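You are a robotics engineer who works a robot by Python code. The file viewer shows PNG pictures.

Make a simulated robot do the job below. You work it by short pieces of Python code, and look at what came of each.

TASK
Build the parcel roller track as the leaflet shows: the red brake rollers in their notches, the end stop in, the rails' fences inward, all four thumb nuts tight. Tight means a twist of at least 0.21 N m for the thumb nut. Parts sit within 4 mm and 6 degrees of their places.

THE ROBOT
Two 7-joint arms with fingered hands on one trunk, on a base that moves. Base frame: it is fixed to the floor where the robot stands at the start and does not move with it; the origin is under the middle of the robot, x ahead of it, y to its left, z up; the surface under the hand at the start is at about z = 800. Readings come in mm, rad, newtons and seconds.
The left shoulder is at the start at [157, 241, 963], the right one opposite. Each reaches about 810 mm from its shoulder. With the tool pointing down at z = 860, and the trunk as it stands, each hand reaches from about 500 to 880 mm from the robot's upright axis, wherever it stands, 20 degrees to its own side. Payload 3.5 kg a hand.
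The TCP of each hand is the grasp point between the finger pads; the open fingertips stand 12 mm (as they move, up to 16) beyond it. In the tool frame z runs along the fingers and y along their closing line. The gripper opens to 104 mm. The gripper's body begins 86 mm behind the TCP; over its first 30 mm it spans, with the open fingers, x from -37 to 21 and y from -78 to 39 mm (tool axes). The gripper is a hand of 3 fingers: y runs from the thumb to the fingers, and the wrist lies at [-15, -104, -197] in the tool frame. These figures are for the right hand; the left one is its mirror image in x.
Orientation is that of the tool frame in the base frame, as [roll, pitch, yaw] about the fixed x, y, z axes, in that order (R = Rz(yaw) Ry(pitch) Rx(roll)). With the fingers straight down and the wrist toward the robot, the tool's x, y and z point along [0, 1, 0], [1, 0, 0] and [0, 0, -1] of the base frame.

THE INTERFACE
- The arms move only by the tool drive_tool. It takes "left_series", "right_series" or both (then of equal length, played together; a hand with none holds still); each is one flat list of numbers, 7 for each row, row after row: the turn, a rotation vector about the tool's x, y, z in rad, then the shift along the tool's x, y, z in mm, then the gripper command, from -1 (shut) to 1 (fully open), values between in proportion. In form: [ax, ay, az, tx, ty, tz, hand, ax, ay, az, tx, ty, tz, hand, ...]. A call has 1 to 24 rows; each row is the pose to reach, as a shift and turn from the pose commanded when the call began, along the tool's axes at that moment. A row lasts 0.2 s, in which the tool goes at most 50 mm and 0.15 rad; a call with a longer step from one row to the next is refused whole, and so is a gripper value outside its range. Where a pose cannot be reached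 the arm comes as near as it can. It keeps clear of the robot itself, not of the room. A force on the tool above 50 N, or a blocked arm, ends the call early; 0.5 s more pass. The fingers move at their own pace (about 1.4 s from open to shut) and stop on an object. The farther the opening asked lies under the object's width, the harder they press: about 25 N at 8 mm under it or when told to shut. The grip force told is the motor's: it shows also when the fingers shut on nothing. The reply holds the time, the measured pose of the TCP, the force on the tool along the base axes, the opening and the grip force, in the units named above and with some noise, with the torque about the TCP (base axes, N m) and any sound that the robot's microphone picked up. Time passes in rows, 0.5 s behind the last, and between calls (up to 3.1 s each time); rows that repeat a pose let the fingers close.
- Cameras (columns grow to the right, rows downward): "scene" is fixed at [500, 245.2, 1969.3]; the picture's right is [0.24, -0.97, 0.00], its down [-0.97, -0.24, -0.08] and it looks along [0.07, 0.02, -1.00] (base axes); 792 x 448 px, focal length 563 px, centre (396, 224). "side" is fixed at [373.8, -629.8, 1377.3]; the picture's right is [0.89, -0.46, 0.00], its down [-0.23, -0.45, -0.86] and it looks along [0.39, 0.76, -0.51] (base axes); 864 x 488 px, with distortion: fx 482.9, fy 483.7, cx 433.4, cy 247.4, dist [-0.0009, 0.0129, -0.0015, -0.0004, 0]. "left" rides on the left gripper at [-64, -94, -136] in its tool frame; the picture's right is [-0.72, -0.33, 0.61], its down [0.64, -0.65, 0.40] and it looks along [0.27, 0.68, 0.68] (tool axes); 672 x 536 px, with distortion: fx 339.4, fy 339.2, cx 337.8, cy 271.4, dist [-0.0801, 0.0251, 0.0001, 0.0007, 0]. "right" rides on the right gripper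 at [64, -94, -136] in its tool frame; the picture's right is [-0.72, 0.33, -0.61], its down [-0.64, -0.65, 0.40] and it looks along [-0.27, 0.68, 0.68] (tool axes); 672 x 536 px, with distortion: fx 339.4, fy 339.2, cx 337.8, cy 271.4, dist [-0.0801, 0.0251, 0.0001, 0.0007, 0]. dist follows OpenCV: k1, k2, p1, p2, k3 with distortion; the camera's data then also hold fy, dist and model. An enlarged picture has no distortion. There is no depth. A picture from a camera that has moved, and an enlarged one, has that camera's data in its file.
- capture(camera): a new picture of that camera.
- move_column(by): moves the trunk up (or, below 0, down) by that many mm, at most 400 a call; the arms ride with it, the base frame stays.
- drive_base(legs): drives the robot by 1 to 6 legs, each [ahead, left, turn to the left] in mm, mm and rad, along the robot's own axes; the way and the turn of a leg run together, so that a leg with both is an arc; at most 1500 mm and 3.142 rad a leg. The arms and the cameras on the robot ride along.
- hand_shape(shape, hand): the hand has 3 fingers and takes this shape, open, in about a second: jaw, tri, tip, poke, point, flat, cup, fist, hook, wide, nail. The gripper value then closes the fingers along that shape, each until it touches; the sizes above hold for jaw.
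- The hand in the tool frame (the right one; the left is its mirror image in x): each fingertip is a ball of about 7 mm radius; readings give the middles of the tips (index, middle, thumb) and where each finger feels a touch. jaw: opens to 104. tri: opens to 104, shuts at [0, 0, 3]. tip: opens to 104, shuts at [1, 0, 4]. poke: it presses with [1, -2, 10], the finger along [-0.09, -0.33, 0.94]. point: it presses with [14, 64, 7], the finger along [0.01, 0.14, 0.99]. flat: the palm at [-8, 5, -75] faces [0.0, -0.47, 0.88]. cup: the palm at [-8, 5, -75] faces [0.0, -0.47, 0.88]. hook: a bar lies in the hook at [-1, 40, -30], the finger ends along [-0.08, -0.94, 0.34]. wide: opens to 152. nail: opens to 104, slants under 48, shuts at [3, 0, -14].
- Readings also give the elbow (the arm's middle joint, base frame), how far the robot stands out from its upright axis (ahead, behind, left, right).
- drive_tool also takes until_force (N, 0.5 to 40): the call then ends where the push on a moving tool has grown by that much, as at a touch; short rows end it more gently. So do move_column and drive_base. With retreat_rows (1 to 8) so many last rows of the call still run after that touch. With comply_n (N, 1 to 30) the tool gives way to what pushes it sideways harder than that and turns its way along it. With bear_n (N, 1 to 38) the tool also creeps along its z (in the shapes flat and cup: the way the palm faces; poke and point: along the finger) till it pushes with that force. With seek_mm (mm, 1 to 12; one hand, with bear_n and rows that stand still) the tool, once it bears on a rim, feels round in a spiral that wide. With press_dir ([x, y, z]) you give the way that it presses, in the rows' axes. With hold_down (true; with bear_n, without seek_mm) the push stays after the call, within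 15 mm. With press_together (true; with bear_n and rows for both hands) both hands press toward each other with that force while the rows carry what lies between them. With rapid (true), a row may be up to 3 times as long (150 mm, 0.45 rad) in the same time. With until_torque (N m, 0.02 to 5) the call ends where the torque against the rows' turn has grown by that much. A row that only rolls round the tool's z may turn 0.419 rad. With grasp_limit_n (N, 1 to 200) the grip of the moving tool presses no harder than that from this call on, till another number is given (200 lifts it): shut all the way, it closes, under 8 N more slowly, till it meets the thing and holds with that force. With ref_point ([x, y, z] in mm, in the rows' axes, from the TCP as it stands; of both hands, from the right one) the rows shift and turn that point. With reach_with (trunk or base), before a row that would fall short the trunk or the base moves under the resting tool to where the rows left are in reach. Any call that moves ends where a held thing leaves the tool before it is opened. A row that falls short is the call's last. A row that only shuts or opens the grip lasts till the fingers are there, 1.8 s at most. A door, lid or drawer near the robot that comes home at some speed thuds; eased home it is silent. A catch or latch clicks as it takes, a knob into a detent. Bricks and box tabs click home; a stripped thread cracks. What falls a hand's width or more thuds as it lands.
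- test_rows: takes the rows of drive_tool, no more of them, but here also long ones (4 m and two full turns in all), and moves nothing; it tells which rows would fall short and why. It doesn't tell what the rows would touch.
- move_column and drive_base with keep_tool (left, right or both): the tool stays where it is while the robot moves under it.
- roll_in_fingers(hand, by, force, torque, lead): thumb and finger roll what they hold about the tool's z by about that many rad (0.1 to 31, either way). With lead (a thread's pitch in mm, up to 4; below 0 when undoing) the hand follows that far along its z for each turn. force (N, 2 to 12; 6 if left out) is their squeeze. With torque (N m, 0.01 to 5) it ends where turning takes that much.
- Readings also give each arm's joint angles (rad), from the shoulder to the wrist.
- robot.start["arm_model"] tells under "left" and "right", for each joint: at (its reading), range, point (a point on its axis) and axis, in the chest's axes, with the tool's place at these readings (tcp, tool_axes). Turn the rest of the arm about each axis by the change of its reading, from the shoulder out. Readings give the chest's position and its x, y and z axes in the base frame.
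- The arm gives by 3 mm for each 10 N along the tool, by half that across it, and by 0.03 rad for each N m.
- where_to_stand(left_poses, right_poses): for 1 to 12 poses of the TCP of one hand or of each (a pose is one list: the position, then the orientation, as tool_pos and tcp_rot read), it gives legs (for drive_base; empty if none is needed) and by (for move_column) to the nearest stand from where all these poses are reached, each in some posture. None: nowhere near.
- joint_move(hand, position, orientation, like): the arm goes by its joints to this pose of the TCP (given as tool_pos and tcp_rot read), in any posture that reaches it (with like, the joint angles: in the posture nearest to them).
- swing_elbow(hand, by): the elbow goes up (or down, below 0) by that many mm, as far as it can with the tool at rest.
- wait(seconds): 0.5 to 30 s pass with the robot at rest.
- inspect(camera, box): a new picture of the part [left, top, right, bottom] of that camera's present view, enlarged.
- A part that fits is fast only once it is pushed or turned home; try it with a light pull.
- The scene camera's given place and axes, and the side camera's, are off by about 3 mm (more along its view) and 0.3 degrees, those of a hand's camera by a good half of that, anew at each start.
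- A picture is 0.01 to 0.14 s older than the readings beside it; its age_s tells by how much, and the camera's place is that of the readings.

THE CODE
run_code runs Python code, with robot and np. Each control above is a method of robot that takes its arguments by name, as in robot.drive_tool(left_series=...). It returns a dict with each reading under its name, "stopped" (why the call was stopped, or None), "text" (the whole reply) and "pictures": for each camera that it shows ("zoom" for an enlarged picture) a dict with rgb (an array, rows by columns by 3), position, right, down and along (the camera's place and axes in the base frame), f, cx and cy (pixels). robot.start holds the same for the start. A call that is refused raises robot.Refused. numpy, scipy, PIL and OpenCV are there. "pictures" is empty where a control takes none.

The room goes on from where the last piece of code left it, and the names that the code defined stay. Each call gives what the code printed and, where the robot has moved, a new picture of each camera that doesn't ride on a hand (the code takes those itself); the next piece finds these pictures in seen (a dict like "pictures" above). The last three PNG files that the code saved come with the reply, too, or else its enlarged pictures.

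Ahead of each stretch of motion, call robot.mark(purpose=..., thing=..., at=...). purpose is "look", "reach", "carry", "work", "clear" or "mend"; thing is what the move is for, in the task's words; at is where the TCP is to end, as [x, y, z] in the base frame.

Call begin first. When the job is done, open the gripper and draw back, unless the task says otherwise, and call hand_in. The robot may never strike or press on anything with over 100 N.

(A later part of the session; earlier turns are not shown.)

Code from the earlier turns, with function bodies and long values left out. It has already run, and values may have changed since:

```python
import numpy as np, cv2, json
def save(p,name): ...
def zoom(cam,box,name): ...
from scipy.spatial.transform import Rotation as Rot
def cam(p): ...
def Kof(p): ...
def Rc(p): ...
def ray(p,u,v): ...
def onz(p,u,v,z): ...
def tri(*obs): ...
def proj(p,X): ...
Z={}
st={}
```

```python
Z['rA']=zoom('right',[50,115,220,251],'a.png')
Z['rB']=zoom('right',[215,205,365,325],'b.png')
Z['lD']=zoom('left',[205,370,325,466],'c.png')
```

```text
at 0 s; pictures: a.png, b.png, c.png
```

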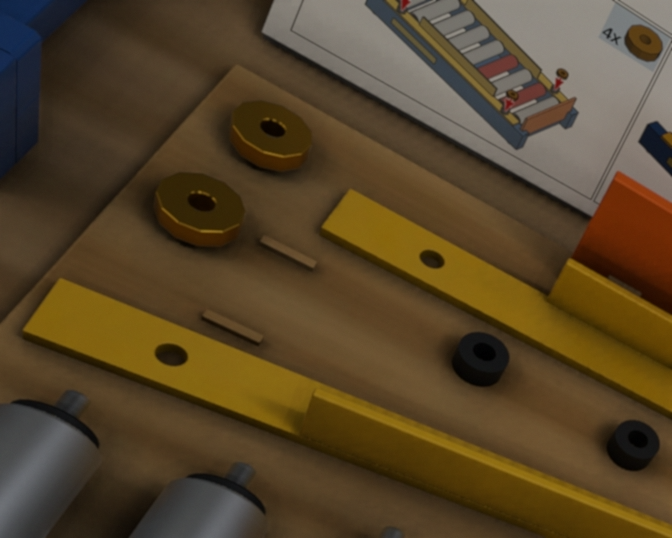

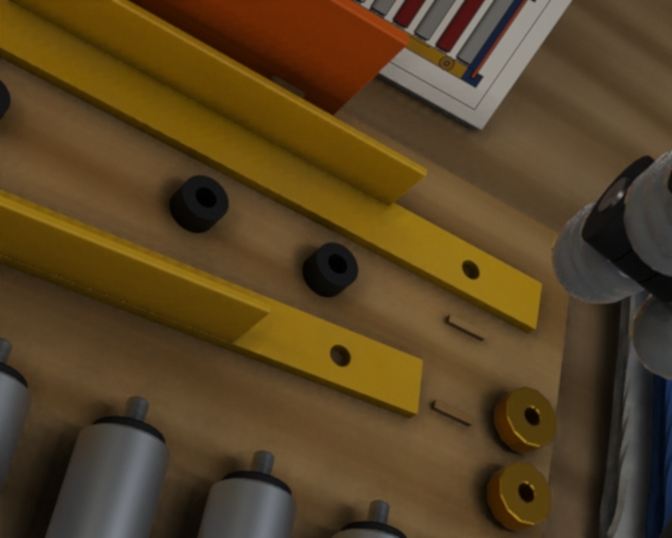

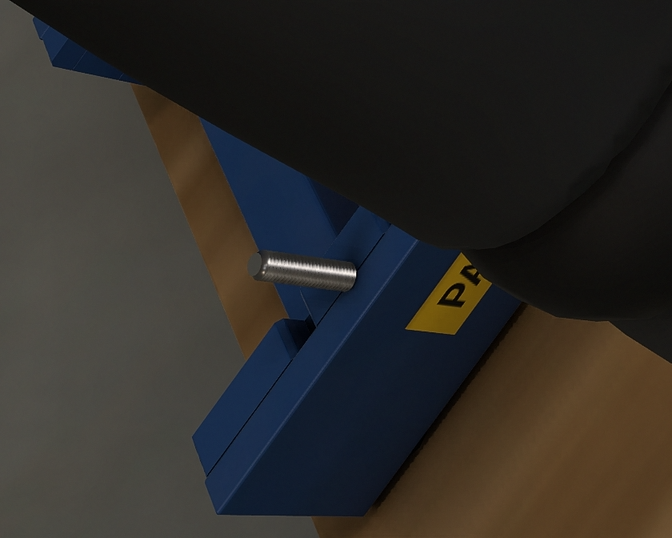

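```python
from scipy.optimize import least_squares
OBS={
'nut1':[('sE',102,125),('dE',350,102),('lA',132,335),('lB',570,58),('rA',273,127)],
'nut2':[('sE',105,270),('dE',246,147),('lA',243,379),('rA',201,201)],
'nut3':[('sF',679,364),('dG',571,316),('rB',532,415)],
'nut4':[('sG',694,259),('dG',500,384),('rB',526,491)],
'sp1':[('sE',417,255),('dE',442,265),('lA',459,101),('rA',484,352)],
'sp2':[('sE',619,255),('dE',574,351),('lC',125,464),('rA',637,439)],
'sp3':[('sF',194,316),('dF',244,325),('lC',266,263),('rB',205,197)],
'sp4':[('sF',369,305),('dG',337,111),('lC',368,124),('rB',338,263)],
'hFL':[('sE',307,159),('dE',449,204),('lA',305,186),('rA',432,259)],
'hFR':[('sF',545,194),('dG',584,175),('rB',471,269),('lC',379,8)],
'hNL':[('dE',149,249),('lA',463,395),('rA',171,354)],
'hNR':[('sF',410,409),('dG',292,200),('lC',502,97),('rB',340,355)],
'FL':[('sA',217,133),('dA',437,50)],
'FR':[('sB',485,92),('dB',580,52),('lB',101,140)],
'NL':[('sC',245,267),('dA',88,151),('lD',255,265)],
'NR':[('sD',497,223),('dB',216,187),('lB',372,296)],
'cNRt':[('sD',727,265),('dB',314,339),('lB',572,180)],
'cNRb':[('sD',727,291),('dB',324,465),('lB',636,259)],
'cNLt':[('sC',63,338),('lD',217,514)],
'bFL':[('sE',15,43),('dE',369,80),('lA',36,399),('rA',236,65)],
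'bFR':[('sF',693,43),('dG',845,206)],
'fFL':[('sE',452,96),('dE',562,172),('rA',570,259)],
'fFR':[('sF',439,150),('dF',549,311),('rB',426,172),('lC',265,39)],
'fNR':[('sG',308,237),('dG',149,74),('lC',463,123),('rB',269,311)],
'fNL':[('dE',216,238),('lA',560,201),('rA',316,392)],
'eR':[('sF',354,60),('dF',502,126),('lC',121,39),('rB',408,41)],
'eL':[('dE',607,58),('rA',616,176)],
}
GROUPS=[['nut1','nut2','nut3','nut4'],['sp1','sp2','sp3','sp4'],['hFL','hFR','hNL','hNR'],['FL','FR','NL','NR'],['cNRt','cNLt'],['bFL','bFR'],['fFL','fFR','fNR','fNL'],['eL','eR']]
CN={'s':0,'d':1,'l':2,'r':3}
def adj(p,d):
    q=dict(p); R=Rc(p); Rn=R@Rot.from_rotvec(d[3:]).as_matrix()
    q['position']=np.array(p['position'])+R@d[:3]; q['right'],q['down'],q['along']=Rn.T; return q
names=list(OBS)
X0=np.array([tri(*[(Z[c],u,v) for c,u,v in OBS[n]])[0] for n in names])
sig=np.array([[3,3,5]+[np.radians(.3)]*3]*2+[[1.8,1.8,3]+[np.radians(.2)]*3]*2)
def res(x):
    D=x[:24].reshape(4,6)*sig; X=x[24:].reshape(-1,3); r=list(x[:24])
    C={k:adj(Z[k],D[CN[k[0]]]) for k in Z}
    for i,n in enumerate(names):
        for c,u,v in OBS[n]: r+=list((proj(C[c],X[i])[0]-[u,v])/1.2)
    for g in GROUPS:
        z=np.array([X[names.index(n),2] for n in g]); r+=list((z-z.mean())/0.3)
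    return np.array(r)
s=least_squares(res,np.r_[np.zeros(24),X0.ravel()],loss='soft_l1')
DC=s.x[:24].reshape(4,6)*sig; P=dict(zip(names,s.x[24:].reshape(-1,3)))
print(s.x[:24].reshape(4,6))
cov=np.linalg.inv(s.jac.T@s.jac); sd=np.sqrt(np.diag(cov))[24:].reshape(-1,3)
C={k:adj(Z[k],DC[CN[k[0]]]) for k in Z}
for i,n in enumerate(names): print(n,P[n],sd[i],[round(float(np.linalg.norm(proj(C[c],P[n])[0]-[u,v])),1) for c,u,v in OBS[n]])
```

```text
[[-0.02  0.13  0.72 -1.1  -0.26  0.28]
 [ 0.19  0.14  0.06 -0.31  0.47 -0.57]
 [-0.43  0.11  0.88  0.46 -0.2  -0.27]
 [ 0.43  0.35 -0.85 -0.12 -0.32 -0.48]]
nut1 [767.97 257.01 821.13] [2.85 1.76 2.85] [0.1, 0.5, 0.1, 0.2, 0.6]
nut2 [719.02 244.22 821.11] [2.68 1.71 2.85] [0.4, 0.7, 0.7, 0.6]
nut3 [ 819.32 -177.26  821.09] [2.89 2.13 2.85] [0.8, 0.4, 0.5]
nut4 [ 785.27 -189.76  821.06] [2.77 2.14 2.85] [1.0, 0.6, 0.4]
sp1 [749.94 140.93 818.8 ] [2.71 1.62 2.84] [0.7, 0.3, 0.7, 0.3]
sp2 [766.23  73.31 818.75] [2.74 1.64 2.84] [0.5, 0.5, 0.9, 0.6]
sp3 [796.71 -11.83 818.68] [2.81 1.76 2.84] [1.3, 0.7, 0.2, 0.7]
sp4 [815.08 -70.09 818.77] [2.87 1.87 2.84] [0.8, 0.3, 0.5, 0.6]
hFL [774.78 185.09 812.62] [2.83 1.68 2.87] [0.6, 0.4, 0.5, 0.2]
hFR [ 869.07 -122.77  812.47] [3.07 2.05 2.88] [0.4, 0.8, 0.8, 1.1]
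hNL [665.07 206.26 812.73] [2.5  1.61 2.86] [0.7, 0.4, 0.8]
hNR [784.04 -93.01 812.66] [2.77 1.89 2.86] [0.7, 0.7, 0.1, 0.2]
FL [756.52 729.75 891.93] [3.24 3.38 2.73] [0.1, 0.5]
FR [854.8  423.   891.85] [3.23 2.21 2.71] [0.3, 0.9, 0.6]
NL [573.63 671.23 891.86] [2.67 3.07 2.71] [0.4, 1.1, 0.8]
NR [672.15 364.14 891.9 ] [2.58 1.92 2.69] [0.8, 0.8, 0.8]
cNRt [682.16 290.02 858.66] [2.58 1.75 2.74] [0.7, 0.3, 0.7]
cNRb [682.36 290.27 803.22] [2.64 1.79 2.94] [0.7, 0.4, 0.6]
cNLt [538.83 736.75 858.61] [2.72 3.38 2.76] [0.3, 0.3]
bFL [792.58 293.35 806.  ] [2.96 1.87 2.95] [0.6, 0.7, 0.4, 0.6]
bFR [ 935.56 -164.12  805.95] [3.35 2.24 2.95] [0.6, 0.6]
fFL [800.12 143.97 842.23] [2.89 1.68 2.77] [1.0, 2.0, 0.5]
fFR [865.75 -75.2  842.43] [3.03 1.93 2.77] [0.3, 1.0, 0.2, 0.6]
fNR [756.08 -54.05 842.27] [2.65 1.78 2.75] [1.6, 1.0, 1.2, 1.4]
fNL [672.41 158.84 842.13] [2.47 1.55 2.75] [0.8, 1.1, 0.6]
eR [875.91 -30.78 881.29] [3.03 1.85 2.68] [0.1, 1.5, 0.1, 0.8]
eL [819.32 149.1  881.07] [2.94 1.75 2.7 ] [0.7, 0.9]
at 0 s; pictures: none, as the robot has not moved
```

```python
Z['sH']=zoom('scene',[415,190,547,265],'a.png')
Z['sI']=zoom('scene',[415,240,547,315],'b.png')
Z['sJ']=zoom('scene',[525,235,657,310],'c.png')
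```

```text
at 0 s; pictures: a.png, b.png, c.png
```

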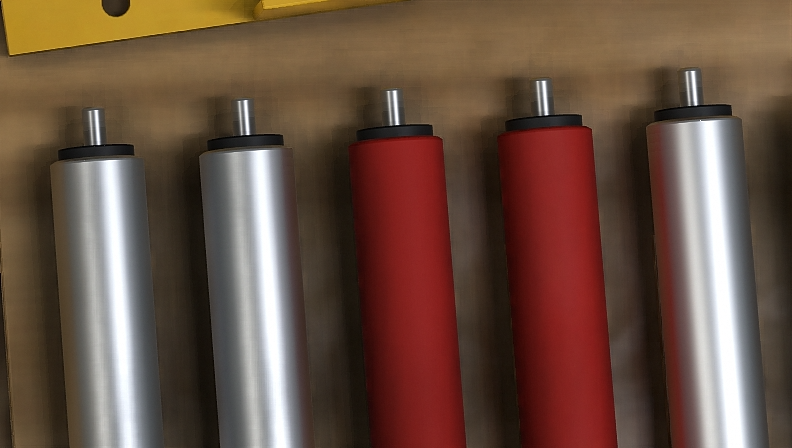

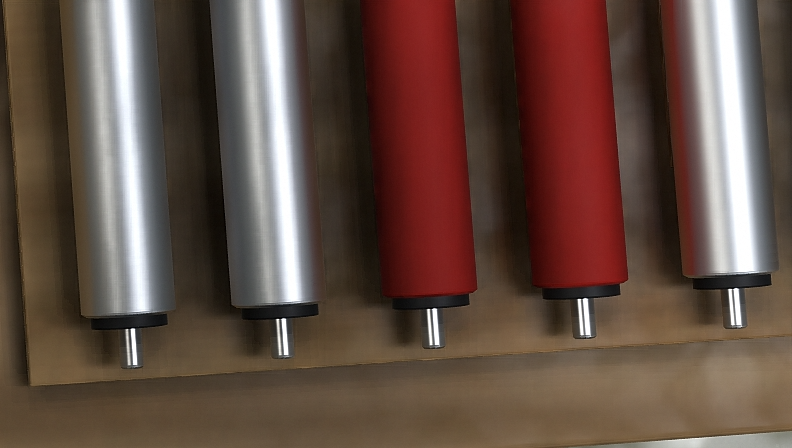

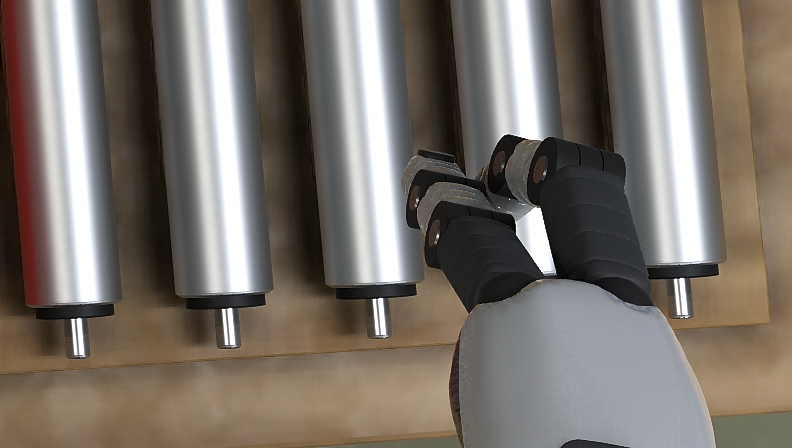

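```python
Z['sK']=zoom('scene',[520,185,652,260],'a.png')
Z['dH']=zoom('side',[280,290,424,371],'b.png')
Z['dI']=zoom('side',[345,362,489,443],'c.png')
```

```text
at 0 s; pictures: a.png, b.png, c.png
```

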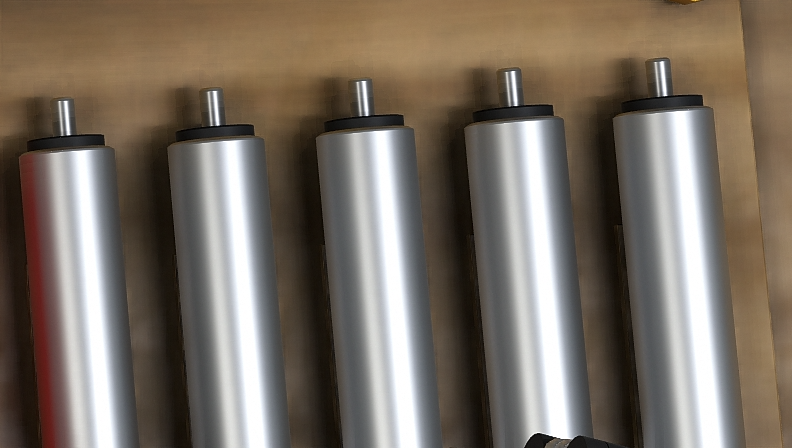

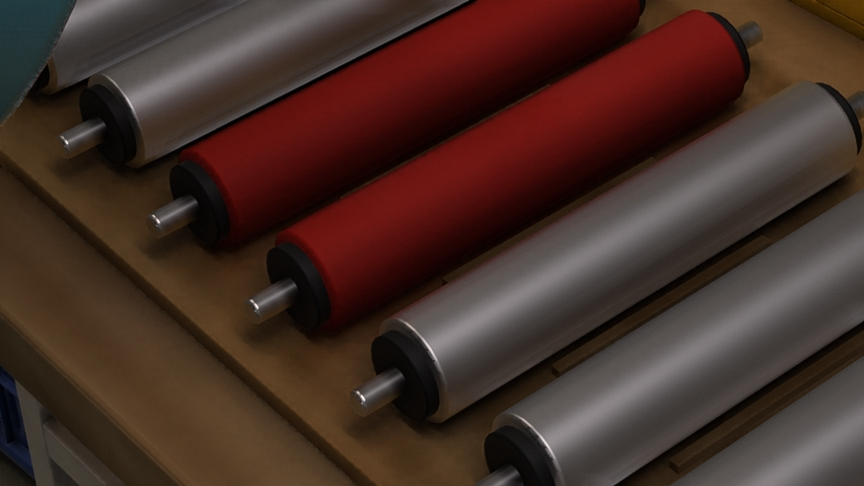

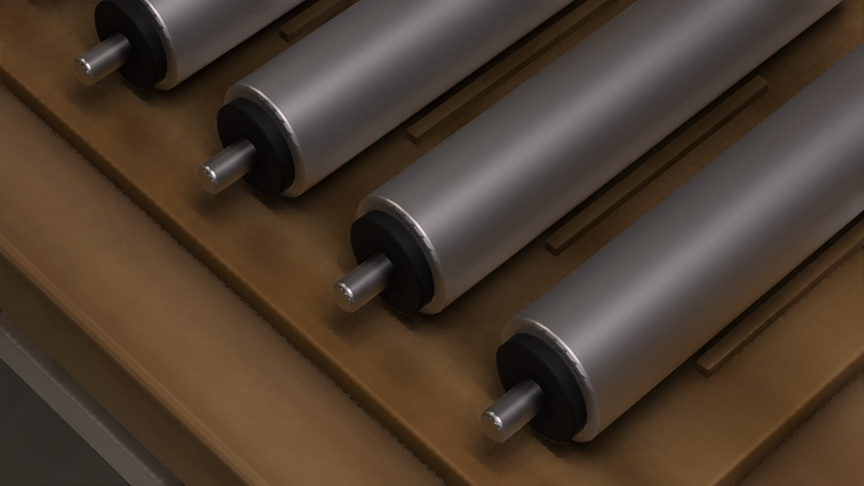

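```python
C={k:adj(Z[k],DC[CN[k[0]]]) for k in Z}
ang=np.arctan2(*( (P['FR']-P['FL']+P['NR']-P['NL'])[:2]*[1,-1]))
print(np.degrees(ang))
W=np.array([np.cos(ang),np.sin(ang),0]); Lx=np.array([-np.sin(ang),np.cos(ang),0]); UP=np.array([0,0,1.])
T=np.array([W,Lx,UP])
def tt(X): return T@np.array(X)
def bb(x): return T.T@np.array(x,float)
for n in P: print(n,tt(P[n]))
print('near ends')
for o in [(('sI',283,358),('dH',65,146)),(('sI',433,348),('dH',154,226)),(('sI',584,338),('dH',254,311)),(('sI',736,327),('dH',358,403)),(('sJ',229,348),('dI',84,71)),(('sJ',379,338),('dI',207,178)),(('sJ',682,318),('dI',492,426))]:
    X,e=tri(*[(C[c],u,v) for c,u,v in o]); print(tt(X),e)
zr=822
near=[('sI',132,368),('sI',283,358),('sI',433,348),('sI',584,338),('sI',736,327),('sJ',229,348),('sJ',379,338),None,('sJ',682,318)]
far=[('sH',93,108),('sH',243,99),('sH',392,89),('sH',541,79),('sH',690,68),('sK',211,88),('sK',360,79),('sK',509,68),('sK',658,58)]
for a,b in zip(near,far):
    B=tt(onz(C[b[0]],b[1],b[2],zr+2)); A=tt(onz(C[a[0]],a[1],a[2],zr)) if a else B*np.nan
    print(A,B,(A+B)/2,B-A)
print('body',[tt(onz(C[c],u,v,zr)) for c,u,v in [('sI',81,316),('sI',176,310),('sI',92,330),('sI',168,325),('sI',121,350),('sI',143,350),('sH',50,163),('sH',144,158),('sH',58,150),('sH',134,146)]])
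zt=858.6
print('far notches')
for c,u1,v1,u2,v2 in [('sA',171,211,209,209),('sA',308,201,346,199),('sA',445,191,482,189),('sA',581,181,619,179),('sA',717,171,755,169),('sB',0,198,37,197),('sB',136,190,174,187),('sB',273,180,310,177),('sB',409,170,447,167),('sB',546,161,584,158),('sB',650,153,683,151)]:
    A=tt(onz(C[c],u1,v1,zt));B=tt(onz(C[c],u2,v2,zt));print((A+B)/2,A-B)
print('near notches')
for c,u1,v1,u2,v2 in [('sC',199,252,236,249),('sC',337,241,373,239),('sC',475,232,510,229),('sC',611,222,647,219),('sC',748,212,784,209),('sD',141,232,176,229),('sD',278,222,314,218),('sD',416,211,452,208),('sD',553,201,589,198),('sD',658,194,686,191)]:
    A=tt(onz(C[c],u1,v1,zt));B=tt(onz(C[c],u2,v2,zt));print((A+B)/2,A-B)
for c,u,v in [('sA',35,147),('sA',37,179),('sA',39,221),('sB',710,75),('sB',712,108),('sB',715,149),('sC',61,262),('sC',62,304),('sC',63,338),('sD',722,188),('sD',724,231),('sD',727,265)]: print(tt(onz(C[c],u,v,zt)))
S0=adj(robot.start['pictures']['scene'],DC[0])
print('table',[tt(onz(S0,u,v,802)) for u,v in [(168,339),(768,296),(155,28),(735,0)]])
print('leaflet',[tt(onz(S0,u,v,802)) for u,v in [(405,109),(605,91)]])
```

```text
17.77610932070633
nut1 [809.77  10.28 821.13]
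nut2 [759.25  13.05 821.11]
nut3 [ 726.09 -418.93  821.09]
nut4 [ 689.85 -420.44  821.06]
sp1 [757.17 -94.75 818.8 ]
sp2 [ 752.03 -164.12  818.75]
sp3 [ 755.06 -254.5   818.68]
sp4 [ 754.77 -315.59  818.77]
hFL [794.29 -60.28 812.62]
hFR [ 790.1  -382.23  812.47]
hNL [696.29  -6.63 812.73]
hNR [ 718.21 -327.93  812.66]
FL [943.19 463.94 891.93]
FR [943.13 141.84 891.85]
NL [751.16 464.05 891.86]
NR [751.23 141.55 891.9 ]
cNRt [738.14  67.91 858.66]
cNRb [738.4   68.09 803.22]
cNLt [738.03 537.07 858.61]
bFL [844.3   37.37 806.  ]
bFR [ 840.78 -441.91  805.95]
fFL [ 805.88 -107.18  842.23]
fFR [ 801.45 -335.92  842.43]
fNR [ 703.48 -282.3   842.27]
fNL [688.8  -54.03 842.13]
eR [ 824.69 -296.72  881.29]
eL [ 825.73 -108.15  881.07]
near ends
[469.88 -45.07 823.12] [0.55, 0.55]
[469.23 -95.73 822.79] [0.27, 0.27]
[ 469.05 -146.93  822.77] [0.51, 0.51]
[ 468.54 -198.09  823.09] [0.01, 0.01]
[ 468.09 -249.06  822.95] [0.36, 0.36]
[ 467.63 -299.71  823.19] [0.24, 0.24]
[ 466.72 -402.16  823.4 ] [0.11, 0.11]
[469.7    6.13 822.  ] [659.32   4.67 824.  ] [564.51   5.4  823.  ] [189.62  -1.46   2.  ]
[469.3  -44.96 822.  ] [658.63 -46.56 824.  ] [563.97 -45.76 823.  ] [189.33  -1.61   2.  ]
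[468.93 -95.73 822.  ] [658.31 -97.5  824.  ] [563.62 -96.62 823.  ] [189.38  -1.78   2.  ]
[ 468.54 -146.85  822.  ] [ 657.99 -148.46  824.  ] [ 563.26 -147.65  823.  ] [189.45  -1.61   2.  ]
[ 468.45 -198.35  822.  ] [ 658.01 -199.46  824.  ] [ 563.23 -198.9   823.  ] [189.56  -1.11   2.  ]
[ 467.71 -249.16  822.  ] [ 657.68 -250.17  824.  ] [ 562.69 -249.66  823.  ] [189.96  -1.01   2.  ]
[ 467.34 -299.98  822.  ] [ 657.01 -301.13  824.  ] [ 562.18 -300.56  823.  ] [189.67  -1.15   2.  ]
[nan nan nan] [ 657.03 -352.18  824.  ] [nan nan nan] [nan nan nan]
[ 466.53 -402.69  822.  ] [ 656.71 -403.21  824.  ] [ 561.62 -402.95  823.  ] [190.18  -0.52   2.  ]
body [array([488.35,  21.94, 822.  ]), array([488.  , -10.22, 822.  ]), array([483.39,  18.6 , 822.  ]), array([483.18,  -7.13, 822.  ]), array([475.98,   9.36, 822.  ]), array([475.44,   1.95, 822.  ]), array([641.8 ,  20.63, 822.  ]), array([641.15, -11.48, 822.  ]), array([646.03,  17.57, 822.  ]), array([645.49,  -8.4 , 822.  ])]
far notches
[929.62 486.1  858.6 ] [ 0.26 12.76  0.  ]
[929.64 440.03 858.6 ] [ 0.26 12.77  0.  ]
[929.68 394.11 858.6 ] [ 0.23 12.44  0.  ]
[929.71 348.17 858.6 ] [ 0.26 12.77  0.  ]
[929.76 302.4  858.6 ] [ 0.26 12.78  0.  ]
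[930.6  302.58 858.6 ] [ 0.58 12.42  0.  ]
[930.29 256.64 858.6 ] [-0.08 12.8   0.  ]
[930.33 210.66 858.6 ] [-0.11 12.47  0.  ]
[930.36 164.67 858.6 ] [-0.08 12.81  0.  ]
[930.04 118.52 858.6 ] [-0.08 12.81  0.  ]
[930.09  84.31 858.6 ] [ 0.13 11.12  0.  ]
near notches
[763.52 484.66 858.6 ] [-0.1  12.32  0.  ]
[763.67 438.9  858.6 ] [ 0.21 11.97  0.  ]
[763.49 393.13 858.6 ] [-0.15 11.66 -0.  ]
[763.5  347.68 858.6 ] [-0.12 12.    0.  ]
[763.5  302.04 858.6 ] [-0.12 12.    0.  ]
[763.41 255.67 858.6 ] [-0.15 11.67  0.  ]
[763.56 209.83 858.6 ] [-0.46 12.03  0.  ]
[763.7  163.81 858.6 ] [-0.12 12.01  0.  ]
[763.69 118.12 858.6 ] [-0.12 12.02  0.  ]
[763.57  84.44 858.6 ] [-0.32  9.36  0.  ]
[955.06 537.11 858.6 ]
[944.03 536.91 858.6 ]
[929.6  536.86 858.6 ]
[955.44  67.8  858.6 ]
[944.05  67.95 858.6 ]
[929.91  67.97 858.6 ]
[763.5  536.73 858.6 ]
[749.41 537.01 858.6 ]
[738.03 537.18 858.6 ]
[763.85  67.74 858.6 ]
[749.39  68.13 858.6 ]
[737.93  67.98 858.6 ]
table [array([432.93, 558.4 , 802.  ]), array([ 429.9 , -673.39,  802.  ]), array([1087.75,  556.77,  802.  ]), array([1057.53, -678.59,  802.  ])]
leaflet [array([873.89,  39.92, 802.  ]), array([ 881.26, -382.93,  802.  ])]
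at 0 s; pictures: none, as the robot has not moved
```

```python
AM=robot.start['arm_model']
def rodr(a,t):
    a=a/np.linalg.norm(a);K=np.array([[0,-a[2],a[1]],[a[2],0,-a[0]],[-a[1],a[0],0]]);return np.eye(3)+np.sin(t)*K+(1-np.cos(t))*K@K
ARM={h:{k:np.array(v,float) for k,v in AM[h].items()} for h in AM}
def fk(h,q,full=False):
    m=ARM[h];R=np.eye(3);t=np.zeros(3);pts=[];axs=[]
    for i in range(7):
        pts.append(R@m['point'][i]+t);axs.append(R@m['axis'][i])
        Ri=rodr(m['axis'][i],q[i]-m['at'][i]); t=t+R@(m['point'][i]-Ri@m['point'][i]); R=R@Ri
    p=R@m['tcp']+t;Rt=R@m['tool_axes'].T
    return (p,Rt,np.array(pts),np.array(axs)) if full else (p,Rt)
CH_p=np.array(robot.start['chest position'],float);CH_R=np.array(robot.start['chest axes'],float).T
p,R_=fk('right',robot.start['right_joint angles']);print(CH_p+CH_R@p,CH_R@R_)
def ik(h,p,R,q0,it=60):
    q=np.array(q0,float);lo,hi=ARM[h]['range'].T;mid=(lo+hi)/2;half=(hi-lo)/2
    for k in range(it):
        pp,RR,pts,axs=fk(h,q,True)
        e=np.r_[(p-pp)/300,Rot.from_matrix(R@RR.T).as_rotvec()]
        J=np.r_[np.cross(axs,pp-pts).T/300,axs.T]
        Ji=J.T@np.linalg.inv(J@J.T+1e-3*np.eye(6))
        x=(q-mid)/half
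        dq=Ji@e+(np.eye(7)-Ji@J)@(-0.25*x**5)*(k<it-12)
        n=np.abs(dq).max()
        if n>0.4: dq*=0.4/n
        q=np.clip(q+dq,lo,hi)
    pp,RR,pts,axs=fk(h,q,True)
    err=np.linalg.norm(p-pp)+300*np.linalg.norm(Rot.from_matrix(R@RR.T).as_rotvec())
    return q,err,np.minimum(q-lo,hi-q),pts
def Rtool(yaw,tx=0,ty=0):
    # tool y at table yaw (deg, 0=+w, 90=+l), z down; then tilts about tool x, y (deg); base frame
    a=ang+np.radians(yaw);y=np.array([np.cos(a),np.sin(a),0]);z=np.array([0,0,-1.]);x=np.cross(y,z)
    return np.array([x,y,z]).T@Rot.from_euler('XY',[tx,ty],degrees=True).as_matrix()
def chest(wr,lr,hd):
    a=ang+np.radians(hd);Rz=Rot.from_euler('z',a).as_matrix()
    return bb([wr,lr,0])+Rz@CH_p,Rz@CH_R
qs=np.array(robot.start['right_joint angles'])
def ev(h,stand,poses,q0=None,show=False):
    cp,cR=chest(*stand);out=[];q=np.array(robot.start[h+'_joint angles']) if q0 is None else q0
    for n,x,R in poses:
        qq,err,mg,pts=ik(h,cR.T@(bb(x)-cp),cR.T@R,q)
        out.append((err,mg.min()))
        if show: print(n,round(err,1),qq,'mg',round(mg.min(),2),'elbow',tt(cp+cR@pts[3]))
    return np.array(out)
PO=[('r8',[563,-403,826],Rtool(90)),('r4',[563,-199,826],Rtool(90)),('r0',[563,5,826],Rtool(90)),('r0up',[563,5,920],Rtool(90)),('n9',[847,118,860],Rtool(90)),('n9up',[847,118,920],Rtool(90)),('n1',[847,486,860],Rtool(90)),('n1up',[847,486,910],Rtool(90))]
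import time;t0=time.time()
for stand in [(140,180,30),(140,250,15),(140,300,0),(140,250,0),(140,150,0)]:
    print(stand);ev('right',stand,PO,show=True)
print(time.time()-t0)
```

```text
[ 508.69  -42.15 1149.96] [[ 0.  1. -0.]
 [ 1. -0. -0.]
 [-0. -0. -1.]]
(140, 180, 30)
r8 929.2 [ 2.97  1.79 -0.41  0.27 -2.66  2.01 -3.  ] mg 0.0 elbow [ 499.29 -232.25  929.58]
r4 633.1 [ 2.97  2.04 -1.54  1.19 -1.09  2.01 -3.  ] mg 0.0 elbow [ 484.57 -223.79  869.48]
r0 224.3 [ 2.97  2.29 -1.82  2.5  -1.02  2.01 -3.  ] mg 0.0 elbow [ 440.12 -206.43  808.23]
r0up 142.4 [ 2.97  1.97 -1.59  2.33 -0.76  1.94 -3.  ] mg 0.0 elbow [ 498.14 -223.88  884.97]
n9 311.3 [ 1.51  1.   -0.42  1.34 -1.52  1.79 -3.  ] mg 0.0 elbow [663.93 -80.46 908.84]
n9up 297.6 [ 1.74  0.97 -0.51  1.25 -1.5   1.89 -3.  ] mg 0.0 elbow [675.05 -66.25 944.89]
n1 313.1 [ 2.06  0.06 -1.12  0.33 -1.52  1.34 -3.  ] mg 0.0 elbow [ 651.73  208.01 1003.71]
n1up 260.9 [ 2.1   0.16 -1.13  0.57 -1.52  1.39 -3.  ] mg 0.0 elbow [ 665.34  180.03 1013.18]
(140, 250, 15)
r8 862.0 [ 0.36  1.48  0.56  0.2  -1.09  2.01 -3.  ] mg 0.0 elbow [ 455.12 -226.49  950.72]
r4 528.3 [ 2.97  1.96 -2.01  1.51 -1.21  2.01 -3.  ] mg 0.0 elbow [ 390.81 -230.02  878.67]
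r0 295.7 [ 2.97  1.98 -2.17  2.35 -1.09  1.73 -3.  ] mg 0.0 elbow [ 390.27 -227.87  871.34]
r0up 235.1 [ 2.91  1.74 -1.77  2.18 -0.8   1.71 -3.  ] mg 0.0 elbow [ 423.79 -235.16  940.51]
n9 385.7 [ 1.81  0.67 -0.74  0.97 -1.53  1.77 -3.  ] mg 0.0 elbow [638.39 -43.89 944.48]
n9up 385.4 [ 1.99  0.62 -0.79  0.82 -1.52  1.85 -3.  ] mg 0.0 elbow [643.13 -27.78 987.73]
n1 400.0 [ 2.13 -0.32 -1.08  0.03 -1.47  1.35 -3.  ] mg 0.0 elbow [ 586.76  243.99 1019.82]
n1up 298.9 [ 2.07 -0.05 -1.1   0.57 -1.5   1.37 -3.  ] mg 0.0 elbow [ 630.1   175.32 1006.49]
(140, 300, 0)
r8 819.0 [ 1.78  1.25 -0.18  0.44 -1.57  2.01 -2.98] mg 0.0 elbow [ 400.68 -224.61  971.04]
r4 545.0 [ 1.08  1.17 -0.01  1.3  -1.29  2.01 -3.  ] mg 0.0 elbow [ 394.09 -217.55  889.01]
r0 282.4 [ 1.03  0.67  0.17  2.05 -1.26  2.01 -3.  ] mg 0.0 elbow [ 456.9  -132.26  791.07]
r0up 220.2 [ 1.39  0.73  0.06  1.94 -1.06  2.01 -3.  ] mg 0.0 elbow [ 500.59 -141.4   863.03]
n9 539.0 [ 2.1   0.12 -0.96  0.12 -1.51  1.72 -3.  ] mg 0.0 elbow [ 594.65   46.17 1017.98]
n9up 491.9 [ 2.16  0.18 -0.96  0.27 -1.49  1.79 -3.  ] mg 0.0 elbow [ 589.43   27.75 1035.33]
n1 456.2 [ 2.07 -0.4  -1.07  0.03 -1.45  1.34 -3.  ] mg 0.0 elbow [ 562.2   200.98 1003.17]
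n1up 448.1 [ 2.15 -0.4  -1.04  0.03 -1.45  1.39 -3.  ] mg 0.0 elbow [ 557.84  200.59 1026.13]
(140, 250, 0)
r8 834.5 [ 2.03  1.15 -0.44  0.15 -1.72  2.01 -3.  ] mg 0.0 elbow [ 430.84 -259.72  996.57]
r4 491.8 [ 1.1   1.43 -0.37  1.59 -1.01  1.79 -3.  ] mg 0.0 elbow [ 350.79 -287.37  940.07]
r0 216.1 [ 1.05  0.61  0.07  2.18 -1.33  2.01 -3.  ] mg 0.0 elbow [ 469.15 -163.84  783.41]
r0up 151.3 [ 1.41  0.65 -0.03  2.07 -1.12  2.01 -3.  ] mg 0.0 elbow [ 516.77 -171.3   858.85]
n9 445.0 [ 1.99  0.2  -0.95  0.53 -1.49  1.66 -3.  ] mg 0.0 elbow [597.09 -26.59 984.63]
n9up 489.3 [ 2.19  0.05 -0.95  0.16 -1.5   1.75 -3.  ] mg 0.0 elbow [ 588.68   16.93 1044.52]
n1 497.9 [ 2.05 -0.4  -1.08  0.03 -1.45  1.28 -3.  ] mg 0.0 elbow [563.02 151.15 996.77]
n1up 421.8 [ 2.02 -0.24 -1.12  0.54 -1.47  1.29 -2.89] mg 0.11 elbow [582.73 107.49 989.52]
(140, 150, 0)
r8 805.6 [ 1.95  1.01 -0.84  0.18 -1.49  2.01 -3.  ] mg 0.0 elbow [ 475.83 -334.15  978.49]
r4 362.3 [ 1.03  0.76  0.24  1.85 -1.23  2.01 -3.  ] mg 0.0 elbow [ 447.13 -302.15  806.41]
r0 113.7 [ 1.19  0.59 -0.32  2.3  -1.47  1.87 -3.  ] mg 0.0 elbow [ 499.59 -249.44  802.92]
r0up 48.2 [ 1.5   0.45 -0.26  2.17 -1.3   2.01 -3.  ] mg 0.0 elbow [ 554.73 -215.82  864.19]
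n9 459.8 [ 2.08 -0.1  -0.98  0.19 -1.49  1.57 -3.  ] mg 0.0 elbow [ 591.11  -35.43 1011.4 ]
n9up 400.6 [ 2.11  0.   -0.97  0.43 -1.48  1.62 -3.  ] mg 0.0 elbow [ 593.41  -66.42 1021.26]
n1 558.7 [ 1.91 -0.25 -1.18  0.43 -1.51  1.14 -2.87] mg 0.14 elbow [582.59  11.53 957.9 ]
n1up 549.3 [ 1.99 -0.26 -1.13  0.43 -1.51  1.2  -2.86] mg 0.14 elbow [582.03  11.37 981.51]
3.9883322715759277
at 0 s; pictures: none, as the robot has not moved
```

```python
zoom('side',[230,40,400,180],'a.png');
zoom('scene',[330,310,570,448],'b.png');
zoom('side',[0,60,400,488],'c.png');
def pose6(x,R): return [float(v) for v in np.r_[bb(x),Rot.from_matrix(R).as_euler('xyz')]]
r=robot.where_to_stand(right_poses=[pose6(x,R) for n,x,R in PO]);print(r['text'])
r=robot.where_to_stand(left_poses=[pose6(x,Rtool(-90)) for n,x,R in PO]);print(r['text'])
```

```text
legs: None
by: None
legs: None
by: None
at 0 s; pictures: scene, side, a.png, b.png, c.png
```

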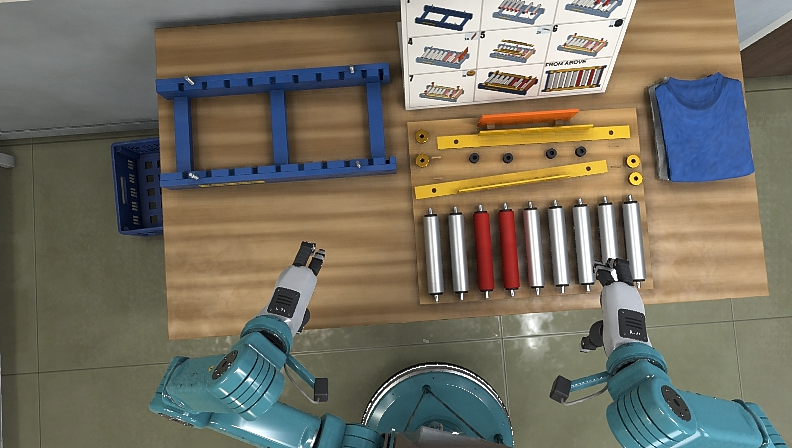

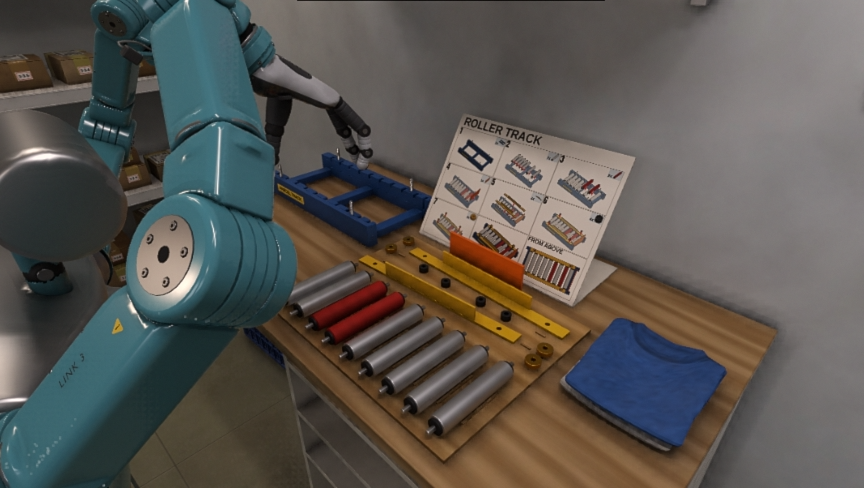

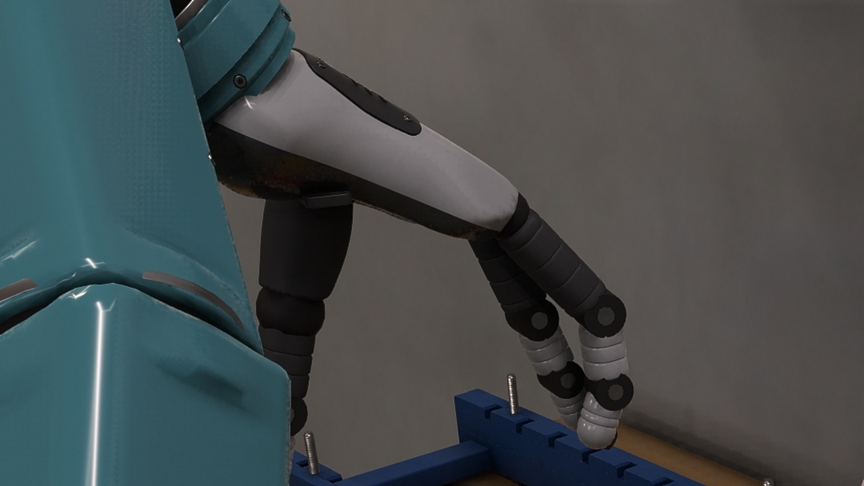

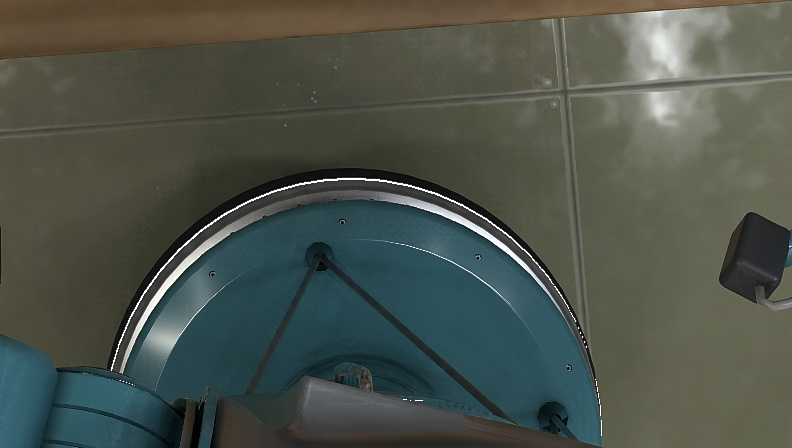

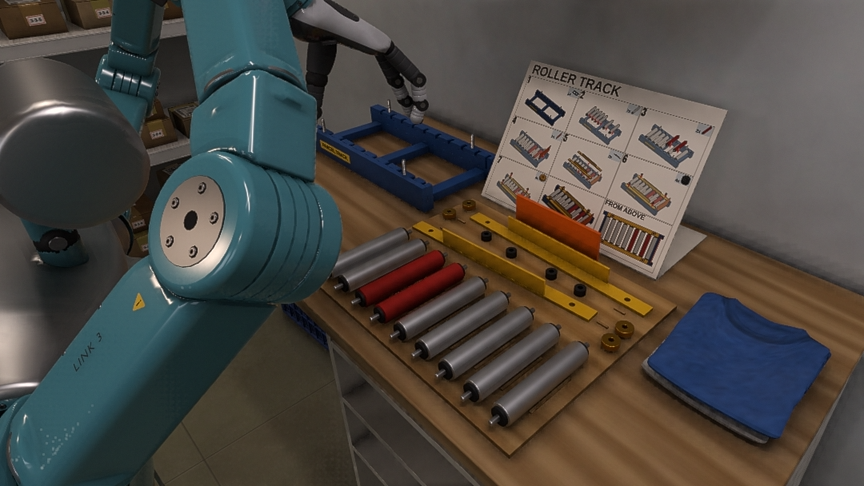

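```python
Z0={}
for h in ARM:
    p,R_,pts,axs=fk(h,np.zeros(7),True); print(h,p,'\n',R_,'\n',pts,'\n',axs); Z0[h]=(p,R_,pts,axs)
```

```text
left [ -15.28  225.39 -800.4 ] 
 [[ 0.   0.8 -0.6]
 [ 1.  -0.  -0. ]
 [-0.  -0.6 -0.8]] 
 [[  20.    173.5     0.  ]
 [  20.    240.5     0.  ]
 [  19.98  240.53  -90.51]
 [  48.71  240.54 -301.63]
 [  19.96  240.52 -390.72]
 [  19.97  240.52 -580.04]
 [  19.97  240.5  -635.08]] 
 [[ 0. -1.  0.]
 [ 1.  0.  0.]
 [-0.  0.  1.]
 [-0. -1.  0.]
 [-0.  0.  1.]
 [-0. -1.  0.]
 [-0.  0.  1.]]
right [ -15.4  -225.44 -800.49] 
 [[ 0.   0.8 -0.6]
 [ 1.  -0.  -0. ]
 [-0.  -0.6 -0.8]] 
 [[  20.   -173.5     0.  ]
 [  20.   -240.5     0.  ]
 [  19.96 -240.5   -90.47]
 [  48.64 -240.55 -301.62]
 [  19.97 -240.58 -390.7 ]
 [  19.96 -240.57 -580.05]
 [  19.94 -240.51 -635.04]] 
 [[ 0. -1.  0.]
 [-1.  0. -0.]
 [ 0. -0. -1.]
 [-0. -1.  0.]
 [-0. -0. -1.]
 [-0. -1.  0.]
 [-0.  0. -1.]]
at 0 s; pictures: none, as the robot has not moved
```

```python
R0t=Z0['right'][1]; U_,S_,V_=np.linalg.svd(R0t);R0t=U_@V_
Sh=np.array([20,-240.5,0]);aa=np.array([28.7,0,-301.6]);bv=np.array([-28.7,0,-278.4]);wt=np.array([-15.06,-104,-197.5])
lo,hi=ARM['right']['range'].T
MY=np.diag([1,-1,1.]);MX=np.diag([-1,1,1.])
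def Ry(t): return np.array([[np.cos(t),0,np.sin(t)],[0,1,0],[-np.sin(t),0,np.cos(t)]])
PSI=np.radians(np.arange(0,360,5))
def wrap(q,lo): return (q-lo+0.3)%(2*np.pi)+lo-0.3
def aik(h,p,R):
    # all solutions over swivel; chest frame
    if h=='left': p=MY@p;R=MY@R@MX
    w=p+R@wt-Sh;d=np.linalg.norm(w);la,lb=np.linalg.norm(aa),np.linalg.norm(bv)
    c=(d*d-la*la-lb*lb)/(2*la*lb)
    if abs(c)>1: return None,None,d
    q4=np.arccos(c)+np.arctan2(28.7,301.6)+np.arctan2(28.7,278.4)
    v=aa+Ry(-q4)@bv
    u=w/d;vv=v/np.linalg.norm(v);ax=np.cross(vv,u);Ra=Rot.from_rotvec(ax/np.linalg.norm(ax)*np.arccos(np.clip(vv@u,-1,1)))
    R3=Rot.from_rotvec(np.outer(PSI,u))*Ra
    e=-R3.as_euler('YXZ'); e2=np.c_[e[:,0]+np.pi,np.pi-e[:,1],e[:,2]+np.pi]
    Rw=(R3*Rot.from_matrix(Ry(-q4))).inv()*Rot.from_matrix(R@R0t.T)
    f=-Rw.as_euler('ZYZ'); f2=np.c_[f[:,0]+np.pi,-f[:,1],f[:,2]+np.pi]
    Q=np.array([np.c_[A,np.full(len(PSI),q4),B] for A in (e,e2) for B in (f,f2)]).reshape(-1,7)
    mid=(lo+hi)/2;Q=(Q-mid+np.pi)%(2*np.pi)-np.pi+mid
    el=np.tile(R3.apply(aa)+Sh,(4,1))
    if h=='left': el=el@MY
    return Q,el,d
import warnings;warnings.filterwarnings('ignore')
Q,el,d=aik('right',*fk('right',qs));i=np.argmin(np.abs(Q-qs).sum(1));print(Q[i],qs,d)
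ql=np.array(robot.start['left_joint angles']);Q,el,d=aik('left',*fk('left',ql));i=np.argmin(np.abs(Q-ql).sum(1));print(Q[i],ql,d)
def best(h,stand,x,R,sign=None,dz=0,ch=None):
    cp,cR=chest(*stand) if ch is None else ch;cp=cp+[0,0,dz]
    Q,el,d=aik(h,cR.T@(bb(x)-cp),cR.T@R)
    if Q is None: return -1-(d-583)/100,None,None,d
    E=(cp+el@cR.T)@T.T
    m=np.minimum(Q-lo,hi-Q).min(1)
    m=np.where((E[:,2]<900)&(E[:,0]>360),np.minimum(m,(E[:,2]-900)/100),m)
    if sign is not None: m=np.where(np.sign(Q[:,5])==sign,m,-9)
    i=np.argmax(m);return m[i],Q[i],E[i],d
for h,yaw in [('right',90),('right',-90),('left',-90),('left',90)]:
  for stand in [(140,0,0),(140,200,0),(140,-200,0)]:
    print(h,yaw,stand)
    for n,x,R in PO:
        if 'up' in n: continue
        o=[best(h,stand,x,Rtool(yaw),s) for s in (1,-1)]
        print('  ',n,'d',round(o[0][3]),[(round(a[0],2),a[1]) for a in o])
```

```text
[ 2.72  0.21 -1.18  1.32 -1.56  2.   -2.  ] [ 2.71  0.2  -1.16  1.33 -1.58  2.01 -2.  ] 493.1095847860231
[ 2.88  1.23 -1.34  1.83  1.8  -2.01  0.66] [ 2.89  1.23 -1.35  1.83  1.8  -2.01  0.66] 399.4396215352334
right 90 (140, 0, 0)
   r8 d 392 [(np.float64(0.64), array([ 0.68,  1.88, -0.33,  1.86, -0.65,  1.36,  1.64])), (np.float64(0.5), array([ 1.09,  1.69, -0.57,  1.86,  2.33, -1.51, -1.34]))]
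   r4 d 294 [(np.float64(0.23), array([ 2.57,  1.26, -2.01,  2.28, -0.95,  1.04,  2.44])), (np.float64(0.23), array([ 2.57,  1.26, -2.01,  2.28,  2.2 , -1.04, -0.7 ]))]
   r0 d 320 [(np.float64(0.18), array([ 2.78,  0.39, -2.21,  2.18, -0.69,  0.38,  2.69])), (np.float64(0.34), array([ 2.57,  0.5 , -1.98,  2.18,  2.05, -0.57, -0.13]))]
   n9 d 627 [(np.float64(-1.44), None), (np.float64(-1.44), None)]
   n1 d 846 [(np.float64(-3.63), None), (np.float64(-3.63), None)]
right 90 (140, 200, 0)
   r8 d 548 [(np.float64(0.25), array([-0.17,  2.18, -0.46,  0.89,  0.  ,  1.75,  0.69])), (np.float64(0.19), array([-0.05,  1.94, -0.01,  0.89,  2.65, -1.82, -2.18]))]
   r4 d 390 [(np.float64(0.64), array([ 0.68,  1.88, -0.33,  1.88, -0.65,  1.36,  1.66])), (np.float64(0.5), array([ 1.11,  1.69, -0.58,  1.88,  2.32, -1.51, -1.32]))]
   r0 d 293 [(np.float64(0.23), array([ 2.54,  1.25, -1.97,  2.29, -0.96,  1.04,  2.46])), (np.float64(0.23), array([ 2.54,  1.25, -1.97,  2.29,  2.18, -1.04, -0.68]))]
   n9 d 575 [(np.float64(0.48), array([ 2.25,  0.13, -2.05,  0.52, -0.43,  1.4 ,  1.86])), (np.float64(0.48), array([ 2.17,  0.15, -1.7 ,  0.52,  2.36, -1.45, -1.21]))]
   n1 d 712 [(np.float64(-2.29), None), (np.float64(-2.29), None)]
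right 90 (140, -200, 0)
   r8 d 295 [(np.float64(0.23), array([ 2.61,  1.27, -2.05,  2.28, -0.93,  1.04,  2.42])), (np.float64(0.23), array([ 2.61,  1.27, -2.05,  2.28,  2.21, -1.04, -0.72]))]
   r4 d 318 [(np.float64(0.2), array([ 2.73,  0.44, -2.15,  2.19, -0.84,  0.44,  2.81])), (np.float64(0.33), array([ 2.58,  0.51, -1.99,  2.19,  2.06, -0.57, -0.15]))]
   r0 d 446 [(np.float64(0.15), array([ 2.72, -0.25, -2.07,  1.6 , -0.43,  0.4 ,  2.74])), (np.float64(0.29), array([ 2.2 , -0.11, -1.59,  1.6 ,  1.7 , -0.88,  0.17]))]
   n9 d 731 [(np.float64(-2.48), None), (np.float64(-2.48), None)]
   n1 d 1002 [(np.float64(-5.19), None), (np.float64(-5.19), None)]
right -90 (140, 0, 0)
   r8 d 265 [(np.float64(0.11), array([ 0.22,  2.39,  0.12,  2.4 , -1.48,  1.44, -0.62])), (np.float64(0.11), array([ 0.22,  2.39,  0.12,  2.4 ,  1.66, -1.44,  2.52]))]
   r4 d 296 [(np.float64(0.24), array([ 2.73,  0.43, -2.09,  2.28, -1.11,  1.71, -0.03])), (np.float64(0.01), array([ 2.93,  0.3 , -2.29,  2.28,  2.12, -1.49,  2.99]))]
   r0 d 434 [(np.float64(0.19), array([ 2.56, -0.19, -1.86,  1.66, -0.93,  1.82,  0.07])), (np.float64(0.05), array([ 2.91, -0.35, -2.14,  1.66,  2.52, -1.53,  2.93]))]
   n9 d 713 [(np.float64(-2.3), None), (np.float64(-2.3), None)]
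   n1 d 992 [(np.float64(-5.09), None), (np.float64(-5.09), None)]
right -90 (140, 200, 0)
   r8 d 366 [(np.float64(0.52), array([ 0.76,  2.04, -0.52,  1.98, -1.84,  1.45, -1.28])), (np.float64(0.52), array([ 0.76,  2.04, -0.52,  1.98,  1.3 , -1.45,  1.86]))]
   r4 d 264 [(np.float64(0.11), array([ 0.21,  2.38,  0.14,  2.4 , -1.47,  1.45, -0.61])), (np.float64(0.11), array([ 0.21,  2.38,  0.14,  2.4 ,  1.67, -1.45,  2.53]))]
   r0 d 298 [(np.float64(0.25), array([ 2.71,  0.42, -2.07,  2.27, -1.11,  1.71, -0.02])), (np.float64(0.0), array([ 2.91,  0.29, -2.27,  2.27,  2.12, -1.5 ,  3.  ]))]
   n9 d 603 [(np.float64(-1.2), None), (np.float64(-1.2), None)]
   n1 d 832 [(np.float64(-3.49), None), (np.float64(-3.49), None)]
right -90 (140, -200, 0)
   r8 d 294 [(np.float64(0.23), array([ 2.74,  0.44, -2.1 ,  2.28, -1.11,  1.7 , -0.04])), (np.float64(0.02), array([ 2.94,  0.3 , -2.3 ,  2.28,  2.12, -1.48,  2.98]))]
   r4 d 431 [(np.float64(0.2), array([ 2.57, -0.18, -1.87,  1.68, -0.93,  1.8 ,  0.07])), (np.float64(0.05), array([ 2.92, -0.34, -2.15,  1.68,  2.52, -1.52,  2.92]))]
   r0 d 607 [(np.float64(-1.24), None), (np.float64(-1.24), None)]
   n9 d 856 [(np.float64(-3.73), None), (np.float64(-3.73), None)]
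   n1 d 1164 [(np.float64(-6.81), None), (np.float64(-6.81), None)]
left -90 (140, 0, 0)
   r8 d 612 [(np.float64(-1.29), None), (np.float64(-1.29), None)]
   r4 d 442 [(np.float64(0.16), array([ 2.74, -0.24, -2.08,  1.62, -0.4 ,  0.39,  2.71])), (np.float64(0.31), array([ 2.21, -0.09, -1.6 ,  1.62,  1.71, -0.87,  0.17]))]
   r0 d 316 [(np.float64(0.23), array([ 2.74,  0.45, -2.17,  2.19, -0.81,  0.43,  2.77])), (np.float64(0.32), array([ 2.59,  0.52, -2.01,  2.19,  2.08, -0.56, -0.17]))]
   n9 d 573 [(np.float64(0.53), array([ 2.24,  0.22, -1.97,  0.56, -0.53,  1.43,  1.84])), (np.float64(0.51), array([ 2.15,  0.24, -1.61,  0.56,  2.27, -1.49, -1.22]))]
   n1 d 671 [(np.float64(-1.88), None), (np.float64(-1.88), None)]
left -90 (140, 200, 0)
   r8 d 794 [(np.float64(-3.11), None), (np.float64(-3.11), None)]
   r4 d 608 [(np.float64(-1.25), None), (np.float64(-1.25), None)]
   r0 d 439 [(np.float64(0.17), array([ 2.75, -0.23, -2.09,  1.63, -0.37,  0.39,  2.69])), (np.float64(0.32), array([ 2.15, -0.08, -1.55,  1.63,  1.65, -0.93,  0.18]))]
   n9 d 613 [(np.float64(-1.3), None), (np.float64(-1.3), None)]
   n1 d 592 [(np.float64(-1.09), None), (np.float64(-1.09), None)]
left -90 (140, -200, 0)
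   r8 d 445 [(np.float64(0.15), array([ 2.73, -0.25, -2.08,  1.6 , -0.42,  0.4 ,  2.73])), (np.float64(0.3), array([ 2.2 , -0.11, -1.59,  1.6 ,  1.7 , -0.88,  0.17]))]
   r4 d 318 [(np.float64(0.2), array([ 2.73,  0.44, -2.15,  2.19, -0.83,  0.44,  2.8 ])), (np.float64(0.33), array([ 2.58,  0.51, -2.  ,  2.19,  2.07, -0.57, -0.15]))]
   r0 d 295 [(np.float64(0.23), array([ 2.62,  1.27, -2.06,  2.28, -0.93,  1.04,  2.42])), (np.float64(0.23), array([ 2.62,  1.27, -2.06,  2.28,  2.21, -1.04, -0.72]))]
   n9 d 601 [(np.float64(-1.18), None), (np.float64(-1.18), None)]
   n1 d 793 [(np.float64(-3.1), None), (np.float64(-3.1), None)]
left 90 (140, 0, 0)
   r8 d 791 [(np.float64(-3.08), None), (np.float64(-3.08), None)]
   r4 d 602 [(np.float64(-1.19), None), (np.float64(-1.19), None)]
   r0 d 427 [(np.float64(0.21), array([ 2.58, -0.17, -1.88,  1.7 , -0.93,  1.79,  0.06])), (np.float64(0.04), array([ 2.39, -0.13, -1.73,  1.7 ,  2.09, -1.96, -2.96]))]
   n9 d 589 [(np.float64(-1.06), None), (np.float64(-1.06), None)]
   n1 d 561 [(np.float64(0.39), array([ 1.9 , -0.01,  0.85,  0.74,  1.66,  1.59, -2.26])), (np.float64(0.39), array([ 1.9 , -0.01,  0.85,  0.74, -1.49, -1.59,  0.88]))]
left 90 (140, 200, 0)
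   r8 d 983 [(np.float64(-5.0), None), (np.float64(-5.0), None)]
   r4 d 788 [(np.float64(-3.05), None), (np.float64(-3.05), None)]
   r0 d 599 [(np.float64(-1.16), None), (np.float64(-1.16), None)]
   n9 d 691 [(np.float64(-2.08), None), (np.float64(-2.08), None)]
   n1 d 546 [(np.float64(0.26), array([ 2.41,  0.24, -2.25,  0.91, -1.46,  1.74, -1.11])), (np.float64(0.26), array([ 2.41,  0.24, -2.25,  0.91,  1.69, -1.74,  2.03]))]
left 90 (140, -200, 0)
   r8 d 606 [(np.float64(-1.23), None), (np.float64(-1.23), None)]
   r4 d 430 [(np.float64(0.2), array([ 2.57, -0.18, -1.87,  1.68, -0.93,  1.8 ,  0.07])), (np.float64(0.05), array([ 2.92, -0.34, -2.15,  1.68,  2.52, -1.52,  2.92]))]
   r0 d 294 [(np.float64(0.23), array([ 2.67,  0.48, -2.03,  2.29, -1.14,  1.77, -0.01])), (np.float64(0.02), array([ 2.94,  0.31, -2.31,  2.29,  2.12, -1.48,  2.98]))]
   n9 d 544 [(np.float64(0.28), array([ 2.42,  0.31, -2.25,  0.93, -1.5 ,  1.72, -1.15])), (np.float64(0.28), array([ 2.42,  0.31, -2.25,  0.93,  1.65, -1.72,  2.  ]))]
   n1 d 641 [(np.float64(-1.58), None), (np.float64(-1.58), None)]
at 0 s; pictures: none, as the robot has not moved
```

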